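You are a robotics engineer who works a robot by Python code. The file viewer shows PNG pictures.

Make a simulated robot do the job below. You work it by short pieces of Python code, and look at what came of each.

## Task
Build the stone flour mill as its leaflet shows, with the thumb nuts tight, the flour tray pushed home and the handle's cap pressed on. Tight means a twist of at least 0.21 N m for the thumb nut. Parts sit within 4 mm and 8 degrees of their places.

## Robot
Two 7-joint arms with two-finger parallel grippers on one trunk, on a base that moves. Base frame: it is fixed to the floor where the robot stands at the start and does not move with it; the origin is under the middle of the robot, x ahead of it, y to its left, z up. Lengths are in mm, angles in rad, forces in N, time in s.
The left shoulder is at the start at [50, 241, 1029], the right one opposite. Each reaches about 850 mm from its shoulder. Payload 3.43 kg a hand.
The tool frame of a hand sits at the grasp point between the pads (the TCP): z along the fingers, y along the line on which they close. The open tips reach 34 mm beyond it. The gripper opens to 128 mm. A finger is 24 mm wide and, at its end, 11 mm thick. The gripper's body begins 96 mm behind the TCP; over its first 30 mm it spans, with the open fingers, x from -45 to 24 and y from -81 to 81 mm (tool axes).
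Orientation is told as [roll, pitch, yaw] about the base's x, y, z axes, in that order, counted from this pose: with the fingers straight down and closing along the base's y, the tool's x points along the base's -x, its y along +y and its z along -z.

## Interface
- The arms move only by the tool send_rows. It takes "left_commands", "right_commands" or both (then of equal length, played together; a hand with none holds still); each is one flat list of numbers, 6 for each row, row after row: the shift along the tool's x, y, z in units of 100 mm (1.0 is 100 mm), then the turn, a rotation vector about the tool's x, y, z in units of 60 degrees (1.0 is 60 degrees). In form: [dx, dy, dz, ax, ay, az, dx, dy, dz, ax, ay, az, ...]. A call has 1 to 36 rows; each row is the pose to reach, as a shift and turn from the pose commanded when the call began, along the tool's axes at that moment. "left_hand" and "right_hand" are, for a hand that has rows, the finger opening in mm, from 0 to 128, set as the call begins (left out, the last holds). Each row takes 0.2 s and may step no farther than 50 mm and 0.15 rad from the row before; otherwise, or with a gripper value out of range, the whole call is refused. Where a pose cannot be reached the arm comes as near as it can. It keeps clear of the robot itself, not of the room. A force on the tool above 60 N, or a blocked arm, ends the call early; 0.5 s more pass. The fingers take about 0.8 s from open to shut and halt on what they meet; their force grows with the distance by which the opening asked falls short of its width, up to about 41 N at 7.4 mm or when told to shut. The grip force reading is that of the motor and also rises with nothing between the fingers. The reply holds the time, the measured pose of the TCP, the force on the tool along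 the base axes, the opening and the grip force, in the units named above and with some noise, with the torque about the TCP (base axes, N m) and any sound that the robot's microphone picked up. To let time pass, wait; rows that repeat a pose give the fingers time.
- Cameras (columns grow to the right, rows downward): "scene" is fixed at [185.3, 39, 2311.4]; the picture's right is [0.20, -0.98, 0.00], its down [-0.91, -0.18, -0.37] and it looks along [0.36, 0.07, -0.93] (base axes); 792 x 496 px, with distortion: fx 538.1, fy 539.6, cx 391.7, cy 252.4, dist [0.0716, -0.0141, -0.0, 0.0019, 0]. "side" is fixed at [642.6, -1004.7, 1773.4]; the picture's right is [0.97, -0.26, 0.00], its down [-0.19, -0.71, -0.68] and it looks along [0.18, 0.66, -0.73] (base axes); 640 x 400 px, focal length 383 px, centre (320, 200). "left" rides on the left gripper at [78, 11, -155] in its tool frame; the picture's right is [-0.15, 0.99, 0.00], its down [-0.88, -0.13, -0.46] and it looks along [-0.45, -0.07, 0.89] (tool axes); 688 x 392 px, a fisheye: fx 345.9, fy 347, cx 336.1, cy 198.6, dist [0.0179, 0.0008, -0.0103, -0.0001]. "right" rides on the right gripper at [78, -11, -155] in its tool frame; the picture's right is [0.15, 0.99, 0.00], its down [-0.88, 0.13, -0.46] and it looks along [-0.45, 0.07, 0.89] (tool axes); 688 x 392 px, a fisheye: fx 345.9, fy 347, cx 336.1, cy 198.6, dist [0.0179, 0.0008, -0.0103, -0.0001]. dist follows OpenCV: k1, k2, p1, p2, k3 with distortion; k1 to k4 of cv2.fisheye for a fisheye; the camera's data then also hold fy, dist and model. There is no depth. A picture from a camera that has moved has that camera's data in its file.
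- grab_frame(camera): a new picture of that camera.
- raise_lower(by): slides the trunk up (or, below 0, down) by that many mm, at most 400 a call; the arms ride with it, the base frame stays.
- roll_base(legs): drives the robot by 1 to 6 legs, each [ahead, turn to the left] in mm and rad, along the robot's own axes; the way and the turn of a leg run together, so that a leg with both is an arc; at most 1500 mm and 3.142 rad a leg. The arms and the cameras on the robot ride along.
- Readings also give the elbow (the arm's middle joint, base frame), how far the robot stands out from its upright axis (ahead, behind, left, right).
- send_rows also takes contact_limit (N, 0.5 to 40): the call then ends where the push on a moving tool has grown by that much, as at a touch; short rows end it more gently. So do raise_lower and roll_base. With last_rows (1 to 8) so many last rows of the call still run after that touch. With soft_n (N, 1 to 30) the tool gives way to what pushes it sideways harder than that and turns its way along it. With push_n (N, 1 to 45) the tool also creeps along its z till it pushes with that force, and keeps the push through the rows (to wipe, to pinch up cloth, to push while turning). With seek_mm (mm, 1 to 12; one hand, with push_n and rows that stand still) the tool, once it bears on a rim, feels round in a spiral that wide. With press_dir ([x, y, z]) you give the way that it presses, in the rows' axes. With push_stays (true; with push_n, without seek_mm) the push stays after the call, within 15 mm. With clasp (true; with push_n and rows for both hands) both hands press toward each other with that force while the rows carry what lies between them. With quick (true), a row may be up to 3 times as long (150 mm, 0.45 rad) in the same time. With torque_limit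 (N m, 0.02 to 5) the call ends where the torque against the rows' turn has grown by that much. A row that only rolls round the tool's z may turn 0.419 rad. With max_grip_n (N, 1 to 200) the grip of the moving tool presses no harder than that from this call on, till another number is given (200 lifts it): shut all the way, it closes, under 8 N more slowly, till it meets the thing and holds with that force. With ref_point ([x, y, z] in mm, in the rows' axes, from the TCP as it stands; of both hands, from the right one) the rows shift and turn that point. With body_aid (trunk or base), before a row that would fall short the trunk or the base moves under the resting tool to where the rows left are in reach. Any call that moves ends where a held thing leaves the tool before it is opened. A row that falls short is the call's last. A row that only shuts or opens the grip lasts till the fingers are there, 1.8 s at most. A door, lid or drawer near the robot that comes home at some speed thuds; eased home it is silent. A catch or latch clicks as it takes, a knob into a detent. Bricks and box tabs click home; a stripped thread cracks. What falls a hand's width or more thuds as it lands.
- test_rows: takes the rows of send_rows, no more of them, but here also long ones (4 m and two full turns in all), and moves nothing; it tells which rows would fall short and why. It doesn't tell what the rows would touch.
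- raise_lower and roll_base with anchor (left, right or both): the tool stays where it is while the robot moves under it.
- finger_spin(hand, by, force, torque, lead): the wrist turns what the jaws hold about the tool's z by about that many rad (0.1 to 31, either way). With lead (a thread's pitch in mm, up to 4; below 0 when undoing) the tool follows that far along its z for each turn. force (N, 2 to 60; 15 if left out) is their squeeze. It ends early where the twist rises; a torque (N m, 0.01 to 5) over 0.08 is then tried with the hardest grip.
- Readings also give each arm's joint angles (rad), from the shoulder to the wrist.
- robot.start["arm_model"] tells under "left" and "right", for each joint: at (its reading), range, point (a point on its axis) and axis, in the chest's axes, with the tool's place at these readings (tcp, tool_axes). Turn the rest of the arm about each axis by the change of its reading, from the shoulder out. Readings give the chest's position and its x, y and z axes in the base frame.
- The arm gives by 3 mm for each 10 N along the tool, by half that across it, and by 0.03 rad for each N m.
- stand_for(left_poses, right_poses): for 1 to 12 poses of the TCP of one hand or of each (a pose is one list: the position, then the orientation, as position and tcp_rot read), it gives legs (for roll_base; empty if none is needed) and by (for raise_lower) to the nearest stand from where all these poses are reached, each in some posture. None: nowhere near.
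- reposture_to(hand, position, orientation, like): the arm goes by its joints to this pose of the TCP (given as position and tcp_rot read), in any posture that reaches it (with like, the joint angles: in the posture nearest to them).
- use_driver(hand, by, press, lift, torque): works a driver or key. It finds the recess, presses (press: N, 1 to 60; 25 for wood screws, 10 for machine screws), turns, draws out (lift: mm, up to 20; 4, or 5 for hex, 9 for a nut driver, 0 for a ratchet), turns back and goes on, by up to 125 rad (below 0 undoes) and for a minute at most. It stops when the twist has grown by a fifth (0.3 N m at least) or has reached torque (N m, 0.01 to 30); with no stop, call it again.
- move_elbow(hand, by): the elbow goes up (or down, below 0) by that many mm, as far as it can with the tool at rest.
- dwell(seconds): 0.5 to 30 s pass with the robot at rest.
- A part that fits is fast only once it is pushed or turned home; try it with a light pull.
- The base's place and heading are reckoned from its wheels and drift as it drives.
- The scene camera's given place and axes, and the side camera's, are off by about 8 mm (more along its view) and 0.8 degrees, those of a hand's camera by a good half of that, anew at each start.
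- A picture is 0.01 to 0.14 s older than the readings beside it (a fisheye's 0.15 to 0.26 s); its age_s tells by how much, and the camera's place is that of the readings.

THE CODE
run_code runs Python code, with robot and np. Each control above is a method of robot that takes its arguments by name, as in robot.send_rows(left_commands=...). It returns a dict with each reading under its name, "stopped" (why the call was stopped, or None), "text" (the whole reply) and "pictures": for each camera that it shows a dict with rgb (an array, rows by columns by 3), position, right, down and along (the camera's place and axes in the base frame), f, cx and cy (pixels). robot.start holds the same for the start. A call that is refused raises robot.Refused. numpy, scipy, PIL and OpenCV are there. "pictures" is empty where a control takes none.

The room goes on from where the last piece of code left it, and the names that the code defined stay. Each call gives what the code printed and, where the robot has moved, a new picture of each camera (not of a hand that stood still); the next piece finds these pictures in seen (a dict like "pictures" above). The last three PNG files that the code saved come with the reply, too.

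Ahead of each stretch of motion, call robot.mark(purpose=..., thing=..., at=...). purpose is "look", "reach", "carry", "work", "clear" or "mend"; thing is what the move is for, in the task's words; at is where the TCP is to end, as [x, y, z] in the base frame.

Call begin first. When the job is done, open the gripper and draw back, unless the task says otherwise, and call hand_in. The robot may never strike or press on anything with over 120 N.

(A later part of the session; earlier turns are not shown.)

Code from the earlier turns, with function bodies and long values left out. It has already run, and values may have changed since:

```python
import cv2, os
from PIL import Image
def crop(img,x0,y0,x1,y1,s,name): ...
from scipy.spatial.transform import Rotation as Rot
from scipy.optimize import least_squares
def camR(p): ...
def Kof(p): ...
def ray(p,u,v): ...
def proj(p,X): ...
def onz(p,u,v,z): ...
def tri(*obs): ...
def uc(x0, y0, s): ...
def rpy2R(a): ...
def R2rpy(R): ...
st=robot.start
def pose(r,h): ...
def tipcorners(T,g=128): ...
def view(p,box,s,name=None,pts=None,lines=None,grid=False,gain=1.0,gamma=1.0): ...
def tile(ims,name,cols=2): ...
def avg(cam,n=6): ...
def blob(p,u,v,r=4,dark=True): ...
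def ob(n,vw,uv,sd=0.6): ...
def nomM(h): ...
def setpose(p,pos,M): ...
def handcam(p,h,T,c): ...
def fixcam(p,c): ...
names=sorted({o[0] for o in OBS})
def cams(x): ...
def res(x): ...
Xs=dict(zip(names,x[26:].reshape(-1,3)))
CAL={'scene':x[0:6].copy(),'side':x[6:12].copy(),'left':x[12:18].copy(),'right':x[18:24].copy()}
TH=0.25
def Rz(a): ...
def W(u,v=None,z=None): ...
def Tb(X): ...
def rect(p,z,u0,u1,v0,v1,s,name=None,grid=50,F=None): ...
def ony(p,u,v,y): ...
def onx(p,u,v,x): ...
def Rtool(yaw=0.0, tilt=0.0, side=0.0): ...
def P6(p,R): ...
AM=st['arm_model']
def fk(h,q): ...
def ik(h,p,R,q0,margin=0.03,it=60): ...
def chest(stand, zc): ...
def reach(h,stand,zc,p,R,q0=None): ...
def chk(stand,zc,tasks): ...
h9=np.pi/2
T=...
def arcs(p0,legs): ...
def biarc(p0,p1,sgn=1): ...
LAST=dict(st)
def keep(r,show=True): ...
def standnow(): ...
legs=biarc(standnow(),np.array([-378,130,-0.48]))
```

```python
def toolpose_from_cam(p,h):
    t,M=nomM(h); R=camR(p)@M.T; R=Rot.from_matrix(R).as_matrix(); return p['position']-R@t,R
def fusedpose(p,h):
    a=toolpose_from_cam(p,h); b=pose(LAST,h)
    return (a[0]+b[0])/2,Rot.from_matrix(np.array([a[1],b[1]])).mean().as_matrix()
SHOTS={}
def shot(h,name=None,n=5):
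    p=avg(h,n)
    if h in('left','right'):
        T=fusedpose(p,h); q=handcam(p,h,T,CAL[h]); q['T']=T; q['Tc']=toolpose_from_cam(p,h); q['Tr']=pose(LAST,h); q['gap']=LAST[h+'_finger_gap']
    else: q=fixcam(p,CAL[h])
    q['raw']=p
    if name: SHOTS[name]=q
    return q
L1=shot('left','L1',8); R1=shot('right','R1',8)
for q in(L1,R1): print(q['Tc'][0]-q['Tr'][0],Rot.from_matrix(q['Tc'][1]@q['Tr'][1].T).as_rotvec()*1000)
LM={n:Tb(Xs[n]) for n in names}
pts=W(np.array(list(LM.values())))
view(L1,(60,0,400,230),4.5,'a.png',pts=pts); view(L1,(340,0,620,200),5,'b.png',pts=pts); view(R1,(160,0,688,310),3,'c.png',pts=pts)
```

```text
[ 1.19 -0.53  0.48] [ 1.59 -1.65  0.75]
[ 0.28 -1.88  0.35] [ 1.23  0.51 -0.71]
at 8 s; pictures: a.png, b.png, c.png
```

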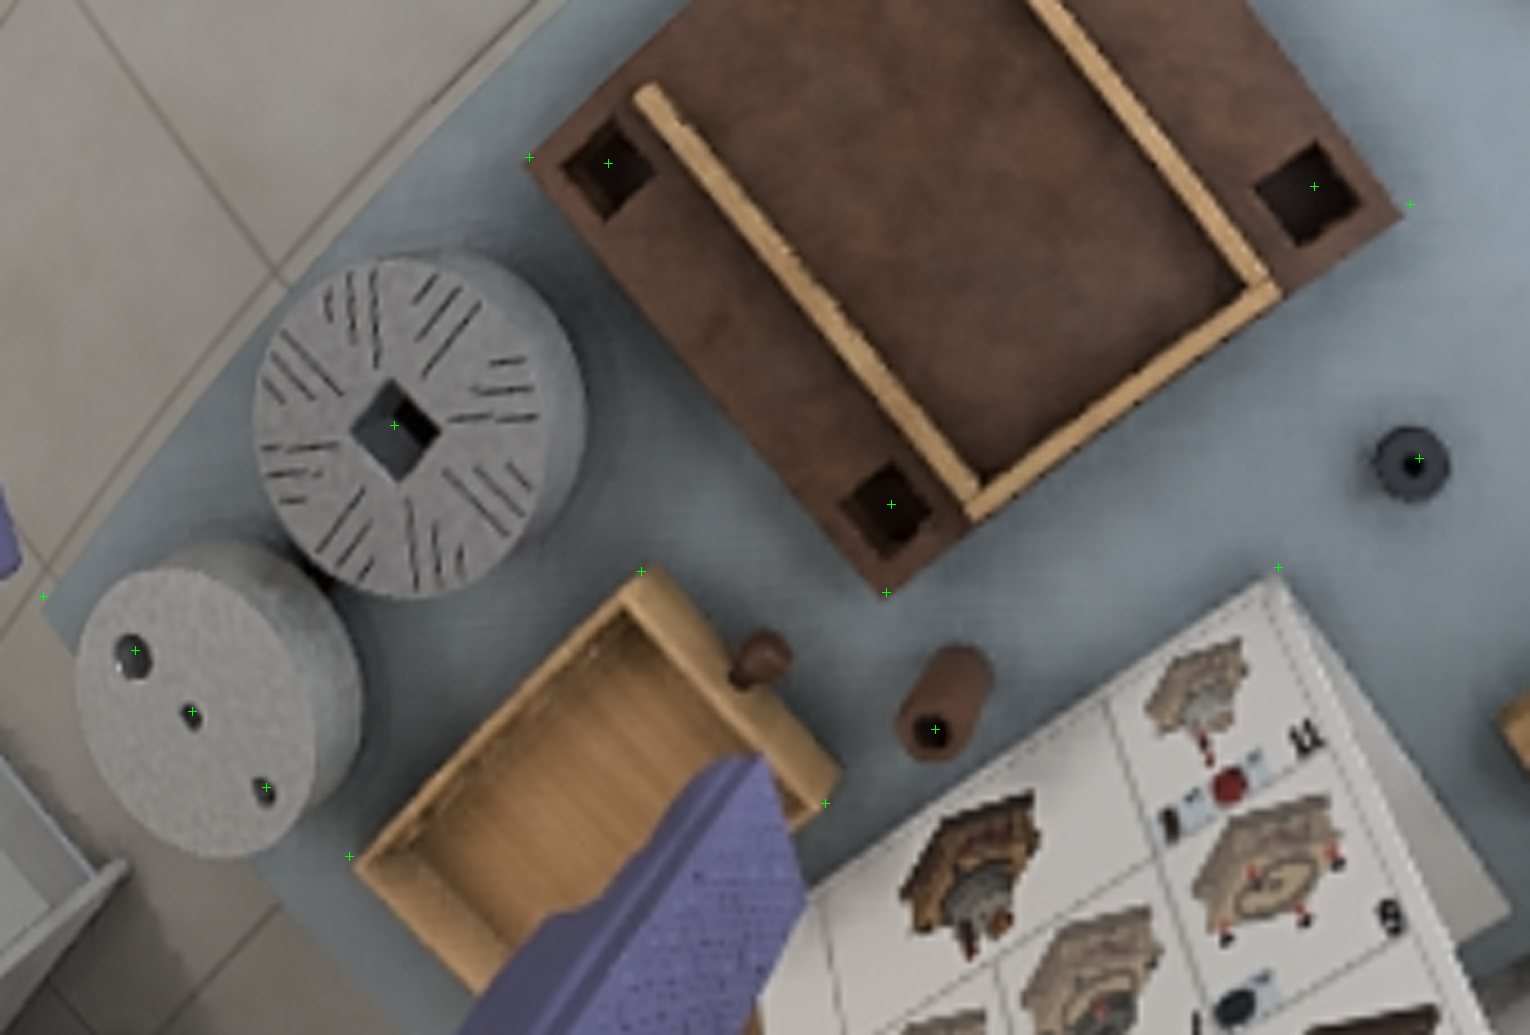

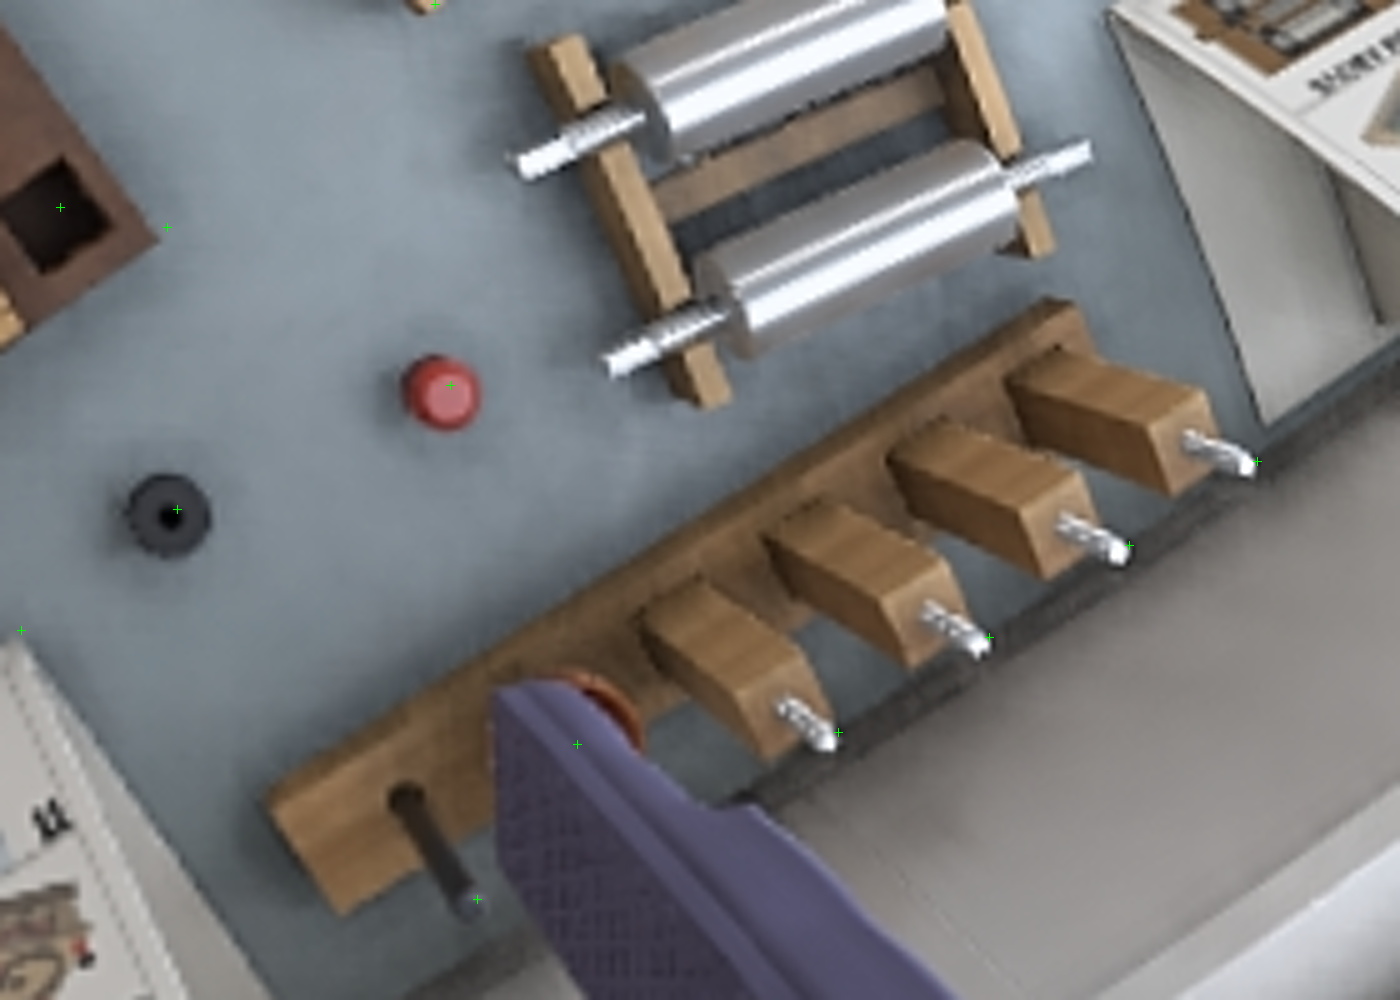

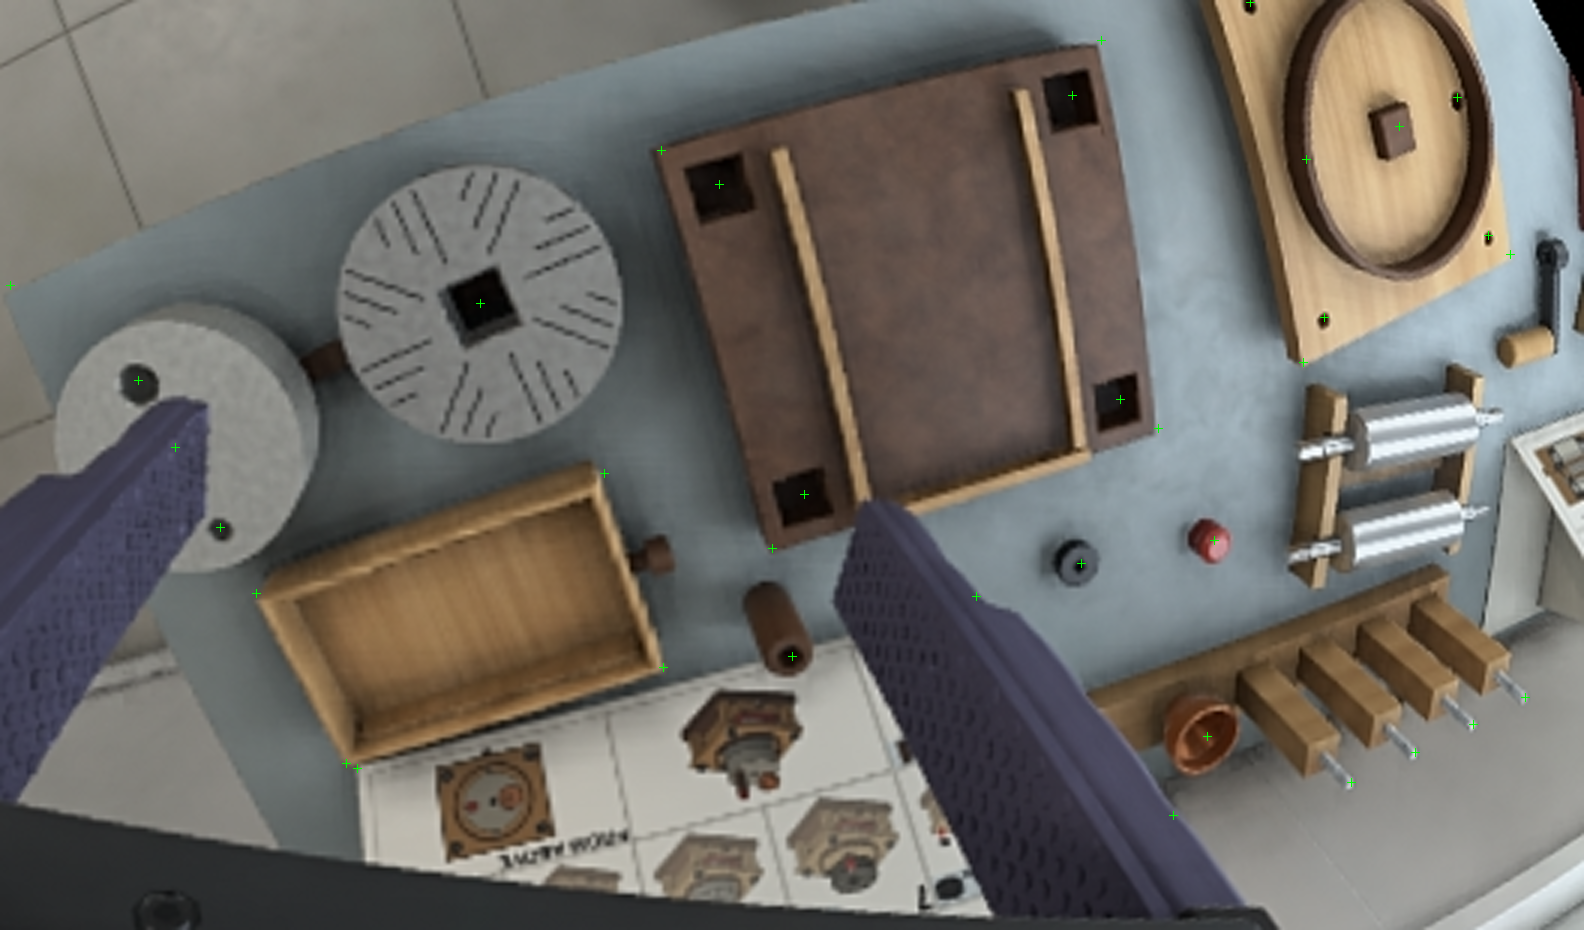

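```python
from scipy.spatial.transform import Slerp
CMD={h:fusedpose(SHOTS[k]['raw'],h) for h,k in(('left','L1'),('right','R1'))}
def fl(a): return [float(b) for b in np.ravel(a)]
def dense(T0,way,blend=40.):
    # way: list of (p,R); corners are rounded off; returns dense positions, rotations, and cost along the path
    Ps=[np.array(T0[0],float)]+[np.array(w[0],float) for w in way]; Rs=[T0[1]]+[w[1] for w in way]; n=len(Ps)-1
    seg=[max(np.linalg.norm(Ps[i+1]-Ps[i]),300*Rot.from_matrix(Rs[i+1]@Rs[i].T).magnitude(),1e-3) for i in range(n)]
    cum=np.concatenate([[0],np.cumsum(seg)]); sl=Slerp(cum,Rot.from_matrix(np.array(Rs)))
    lin=lambda s:np.array([np.interp(s,cum,[p[k] for p in Ps]) for k in range(3)]).T
    s=np.linspace(0,cum[-1],400); P=lin(s)
    for i in range(1,n):
        b=min(blend,seg[i-1]/2,seg[i]/2); m=(s>cum[i]-b)&(s<cum[i]+b); t=((s[m]-cum[i]+b)/(2*b))[:,None]
        P[m]=(1-t)**2*lin(cum[i]-b)+2*t*(1-t)*Ps[i]+t*t*lin(cum[i]+b)
    Q=sl(np.clip(s,0,cum[-1]))
    c=np.concatenate([[0],np.cumsum(np.maximum(np.linalg.norm(np.diff(P,axis=0),axis=1),300*(Q[1:]*Q[:-1].inv()).magnitude())+1e-9)])
    return P,Q,c
def profile(n,ramp=2.0):
    k=np.arange(n)+0.5; w=np.minimum(1,np.minimum(k,n-k)/ramp); w=np.maximum(w,0.2); return np.cumsum(w)/w.sum()
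def nrows(c,step):
    n=1
    while c*np.diff(np.concatenate([[0],profile(n)])).max()>step: n+=1
    return n
def torows(T0,poses):
    out=[]
    for p,R in poses: out+=fl(T0[1].T@(p-T0[0])/100)+fl(Rot.from_matrix(T0[1].T@R).as_rotvec()/(np.pi/3))
    return out
def plan(ways,step=40,blend=40,n=None):
    Dn={h:dense(CMD[h],w,blend) for h,w in ways.items()}
    n=n or max(nrows(d[2][-1],step) for d in Dn.values()); out={}
    for h,(P,Q,c) in Dn.items():
        s=np.clip(profile(n)*c[-1],0,c[-1]); R=Slerp(c,Q)(s).as_matrix()
        out[h]=[(np.array([np.interp(a,c,P[:,k]) for k in range(3)]),R[i]) for i,a in enumerate(s)]
    return out
def brief(r,hs):
    s='t=%.1f stopped=%s'%(r['time'],r['stopped'])
    for h in hs:
        p,R=pose(r,h); e=Rot.from_matrix(R@CMD[h][1].T).as_rotvec()@Rz(TH)
        s+='\n %s T%s err%s rot%s F%s M%s gap %.1f grip %.1f q%s'%(h[0],Tb(p).round(1),((p-CMD[h][0])@Rz(TH)).round(1),(e*1000).round(),(np.array(r[h+'_contact_force'])@Rz(TH)).round(1),(np.array(r[h+'_torque'])@Rz(TH)).round(2),r[h+'_finger_gap'],r[h+'_grip_force'],np.array(r[h+'_joint angles']))
    known=('time','left_','right_','trunk travel','robot x','stands out','chest ')
    ex=[l for l in r['text'].split('\n') if not l.startswith(known)]
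    print(s+('\n '+' | '.join(ex) if ex else ''))
def run(pl,gl=None,gr=None,test=False,resync=False,quiet=False,**kw):
    n=len(next(iter(pl.values()))); k=int(np.ceil(n/36)); m=int(np.ceil(n/k))
    for i in range(0,n,m):
        a={h+'_commands':torows(CMD[h],ps[i:i+m]) for h,ps in pl.items()}
        if test:
            print(n,'rows:',robot.test_rows(**a)['text']); return
        if gl is not None: a['left_hand']=gl
        if gr is not None: a['right_hand']=gr
        r=keep(robot.send_rows(**a,**kw),False)
        for h,ps in pl.items(): CMD[h]=ps[min(i+m,n)-1]
        if not quiet or r['stopped']: brief(r,pl.keys())
        if r['stopped'] or resync:
            for h in pl: CMD[h]=pose(r,h)
            if r['stopped']: break
    return r
def go(left=None,right=None,step=40,blend=40,n=None,**kw):
    return run(plan({h:w for h,w in(('left',left),('right',right)) if w is not None},step,blend,n),**kw)
def TP(u,v,z,yaw=0.,tilt=0.,side=0.): return (W(u,v,z),Rtool(yaw,tilt,side))
leafC=np.array([LM[k] for k in('leafTL','leafTR','leafBR','leafBL')])
def simview(h,T,pts): return proj(handcam(SHOTS['R1' if h=='right' else 'L1']['raw'],h,T,CAL[h]),pts)
for T in[TP(150,-205,1040,-0.13,0.72),TP(130,-205,1060,-0.13,0.7),TP(130,-205,1040,-0.13,0.8)]:
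    print(simview('right',T,W(leafC)).round().tolist(), 'tip clearance',(Tb(T[0]+T[1]@[0,0,34])-leafC[3])@[-0.866,0,0.5])
wl=[TP(320,235,1060,0)]; wr=[TP(140,-205,1040,-0.13,0.76)]
go(wl,wr,test=True)
```

```text
[[518.0, 300.0], [149.0, 263.0], [166.0, -1.0], [548.0, 29.0]] tip clearance 135.08382685928572
[[510.0, 289.0], [160.0, 254.0], [178.0, 6.0], [535.0, 33.0]] tip clearance 162.62501550769954
[[510.0, 289.0], [161.0, 251.0], [170.0, -5.0], [549.0, 28.0]] tip clearance 151.6480028287333
11 rows: every row is in reach
at 8 s; pictures: scene, side
```

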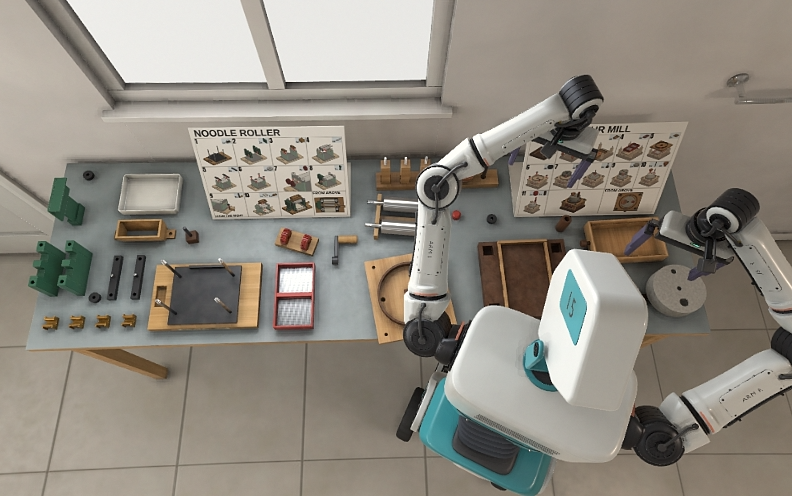

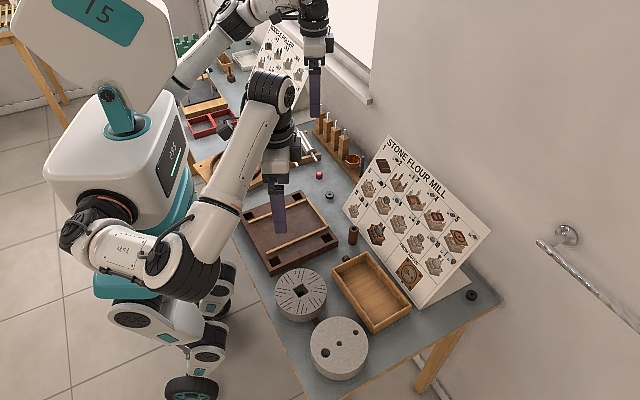

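```python
def leaf(p,s=3.6,name=None,box=(0,0,420,300)):
    TLc,TRc,BRc,BLc=leafC; a=np.arange(box[0],box[2],1/s)/420; b=np.arange(box[1],box[3],1/s)/300; A,B=np.meshgrid(a,b)
    X=(TLc*((1-A)*(1-B))[...,None]+TRc*(A*(1-B))[...,None]+BRc*(A*B)[...,None]+BLc*((1-A)*B)[...,None]).reshape(-1,3)
    q=proj(p,W(X)).astype(np.float32); im=cv2.remap(p['rgb'],q[:,0].reshape(A.shape),q[:,1].reshape(A.shape),cv2.INTER_LANCZOS4)
    if name: Image.fromarray(im).save(name)
    return im
leaf(L1,name='e.png'); leaf(R1,name='f.png')
```

```text
at 8 s; pictures: e.png, f.png
```

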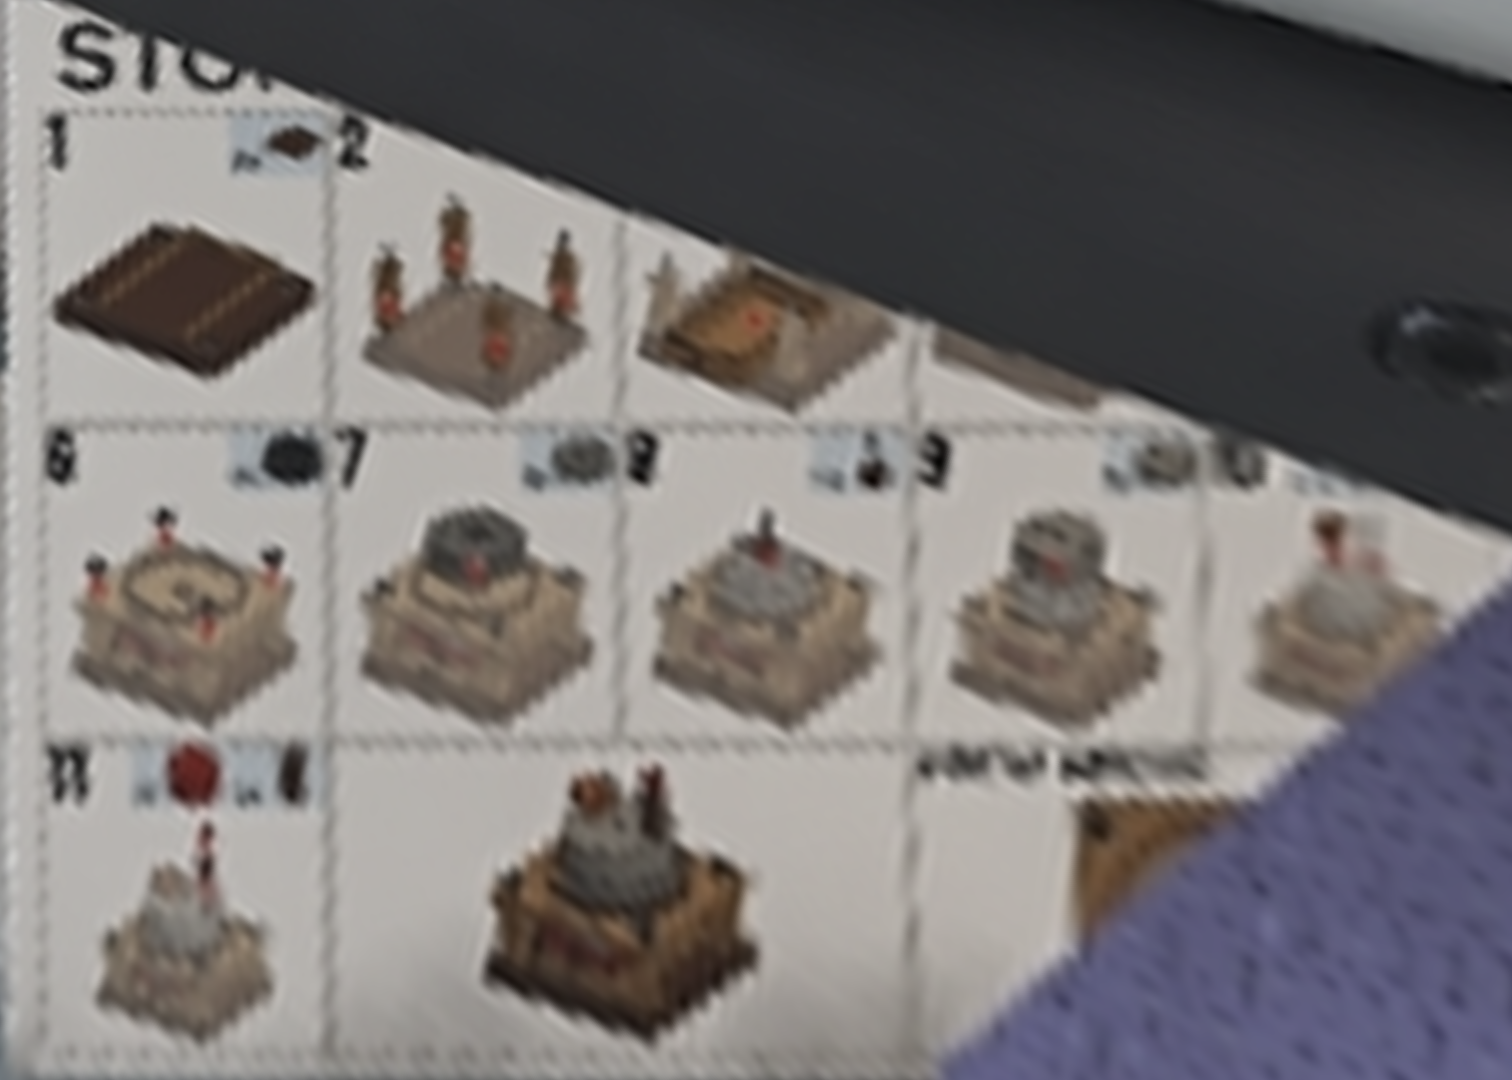

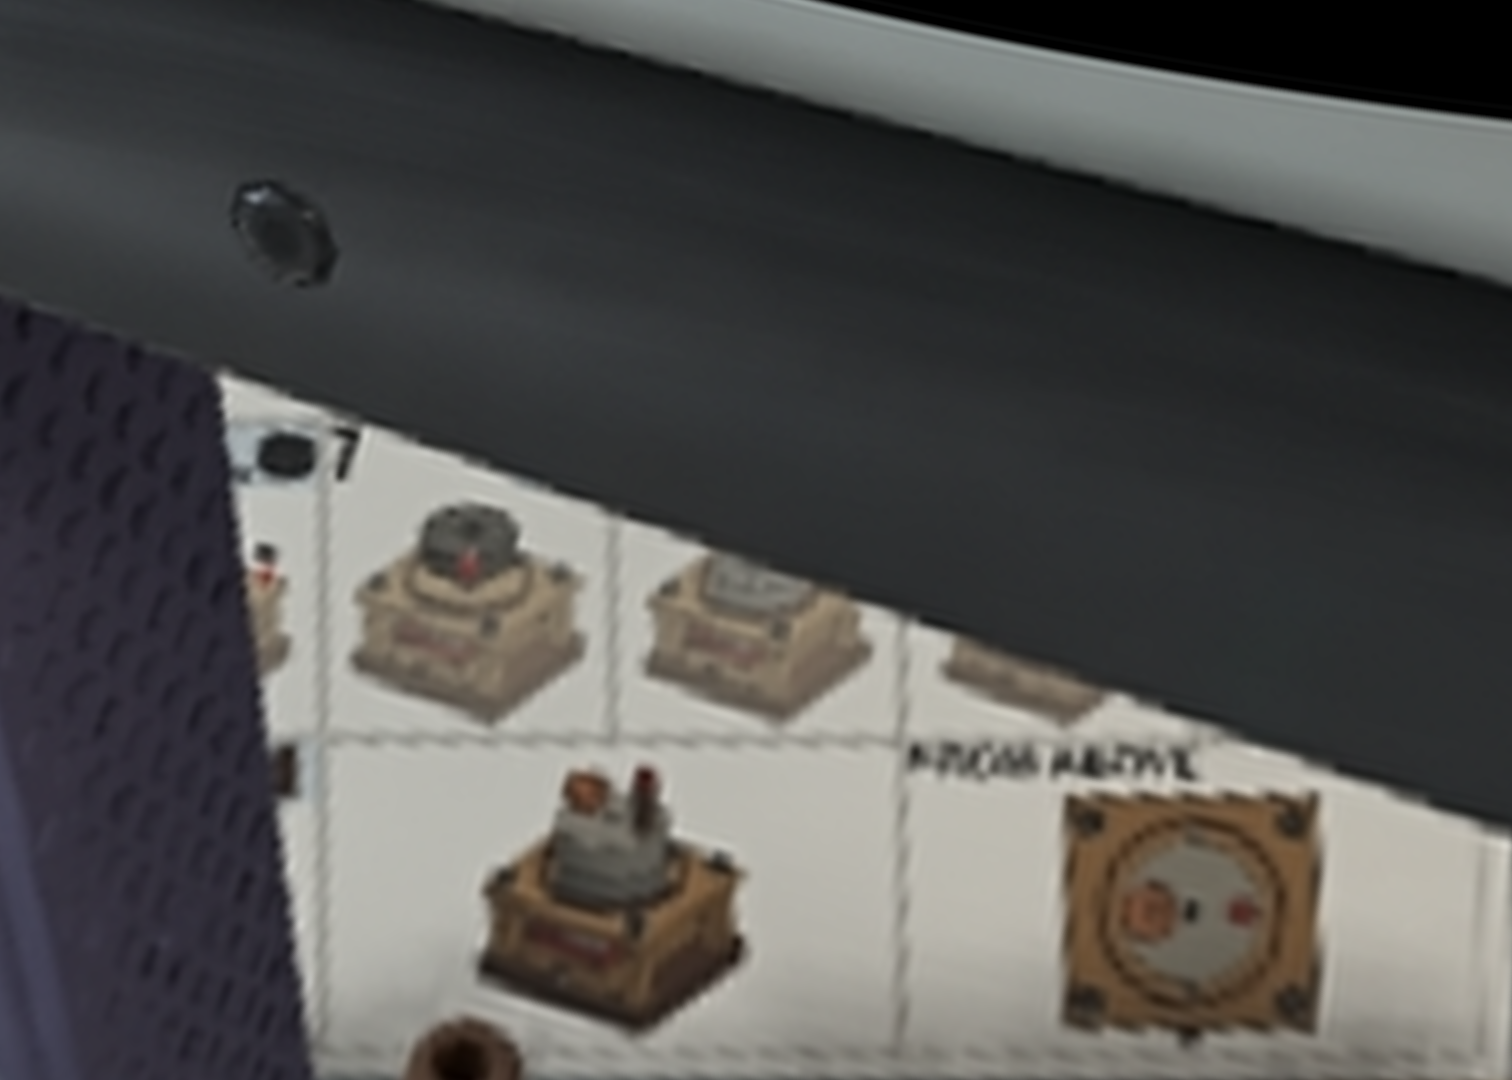

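```python
wl=[TP(325,225,1030,0)]; wr=[TP(170,-285,1045,-0.13,0.76)]
print(simview('right',wr[0],W(leafC)).round().tolist())
robot.mark(purpose='look',thing="flour mill's leaflet and first post",at=fl(wr[0][0]))
go(wl,wr,gl=46)
L2=shot('left','L2',8); R2=shot('right','R2',10)
leaf(R2,name='a.png'); view(L2,(130,0,560,290),3.5,'b.png',pts=W(np.array(list(LM.values()))))
```

```text
[[583.0, 288.0], [206.0, 258.0], [228.0, -35.0], [614.0, 26.0]]
t=10.3 stopped=None
 l T[ 324.9  225.  1028.7] err[-0.1 -0.  -1.3] rot[ 3. -2. -4.] F[ 0.8  0.6 -0.5] M[-0.01 -0.02  0.  ] gap 45.4 grip 0.0 q[ 1.93  0.75 -1.98  0.97 -1.27  1.59 -2.5 ]
 r T[ 170.1 -285.4 1045.1] err[ 0.1 -0.4  0.1] rot[-1.  2.  2.] F[-0.  -0.5 -0.3] M[ 0.01 -0.01 -0.01] gap 127.8 grip 0.1 q[ 1.7   0.58 -1.64  1.48 -1.93  0.95 -2.44]
 left joints allow a turn about the tool's z of: [0.524, -5.585] | right joints allow a turn about the tool's z of: [6.109, -0.524]
at 10 s; pictures: scene, right, left, side, a.png, b.png
```

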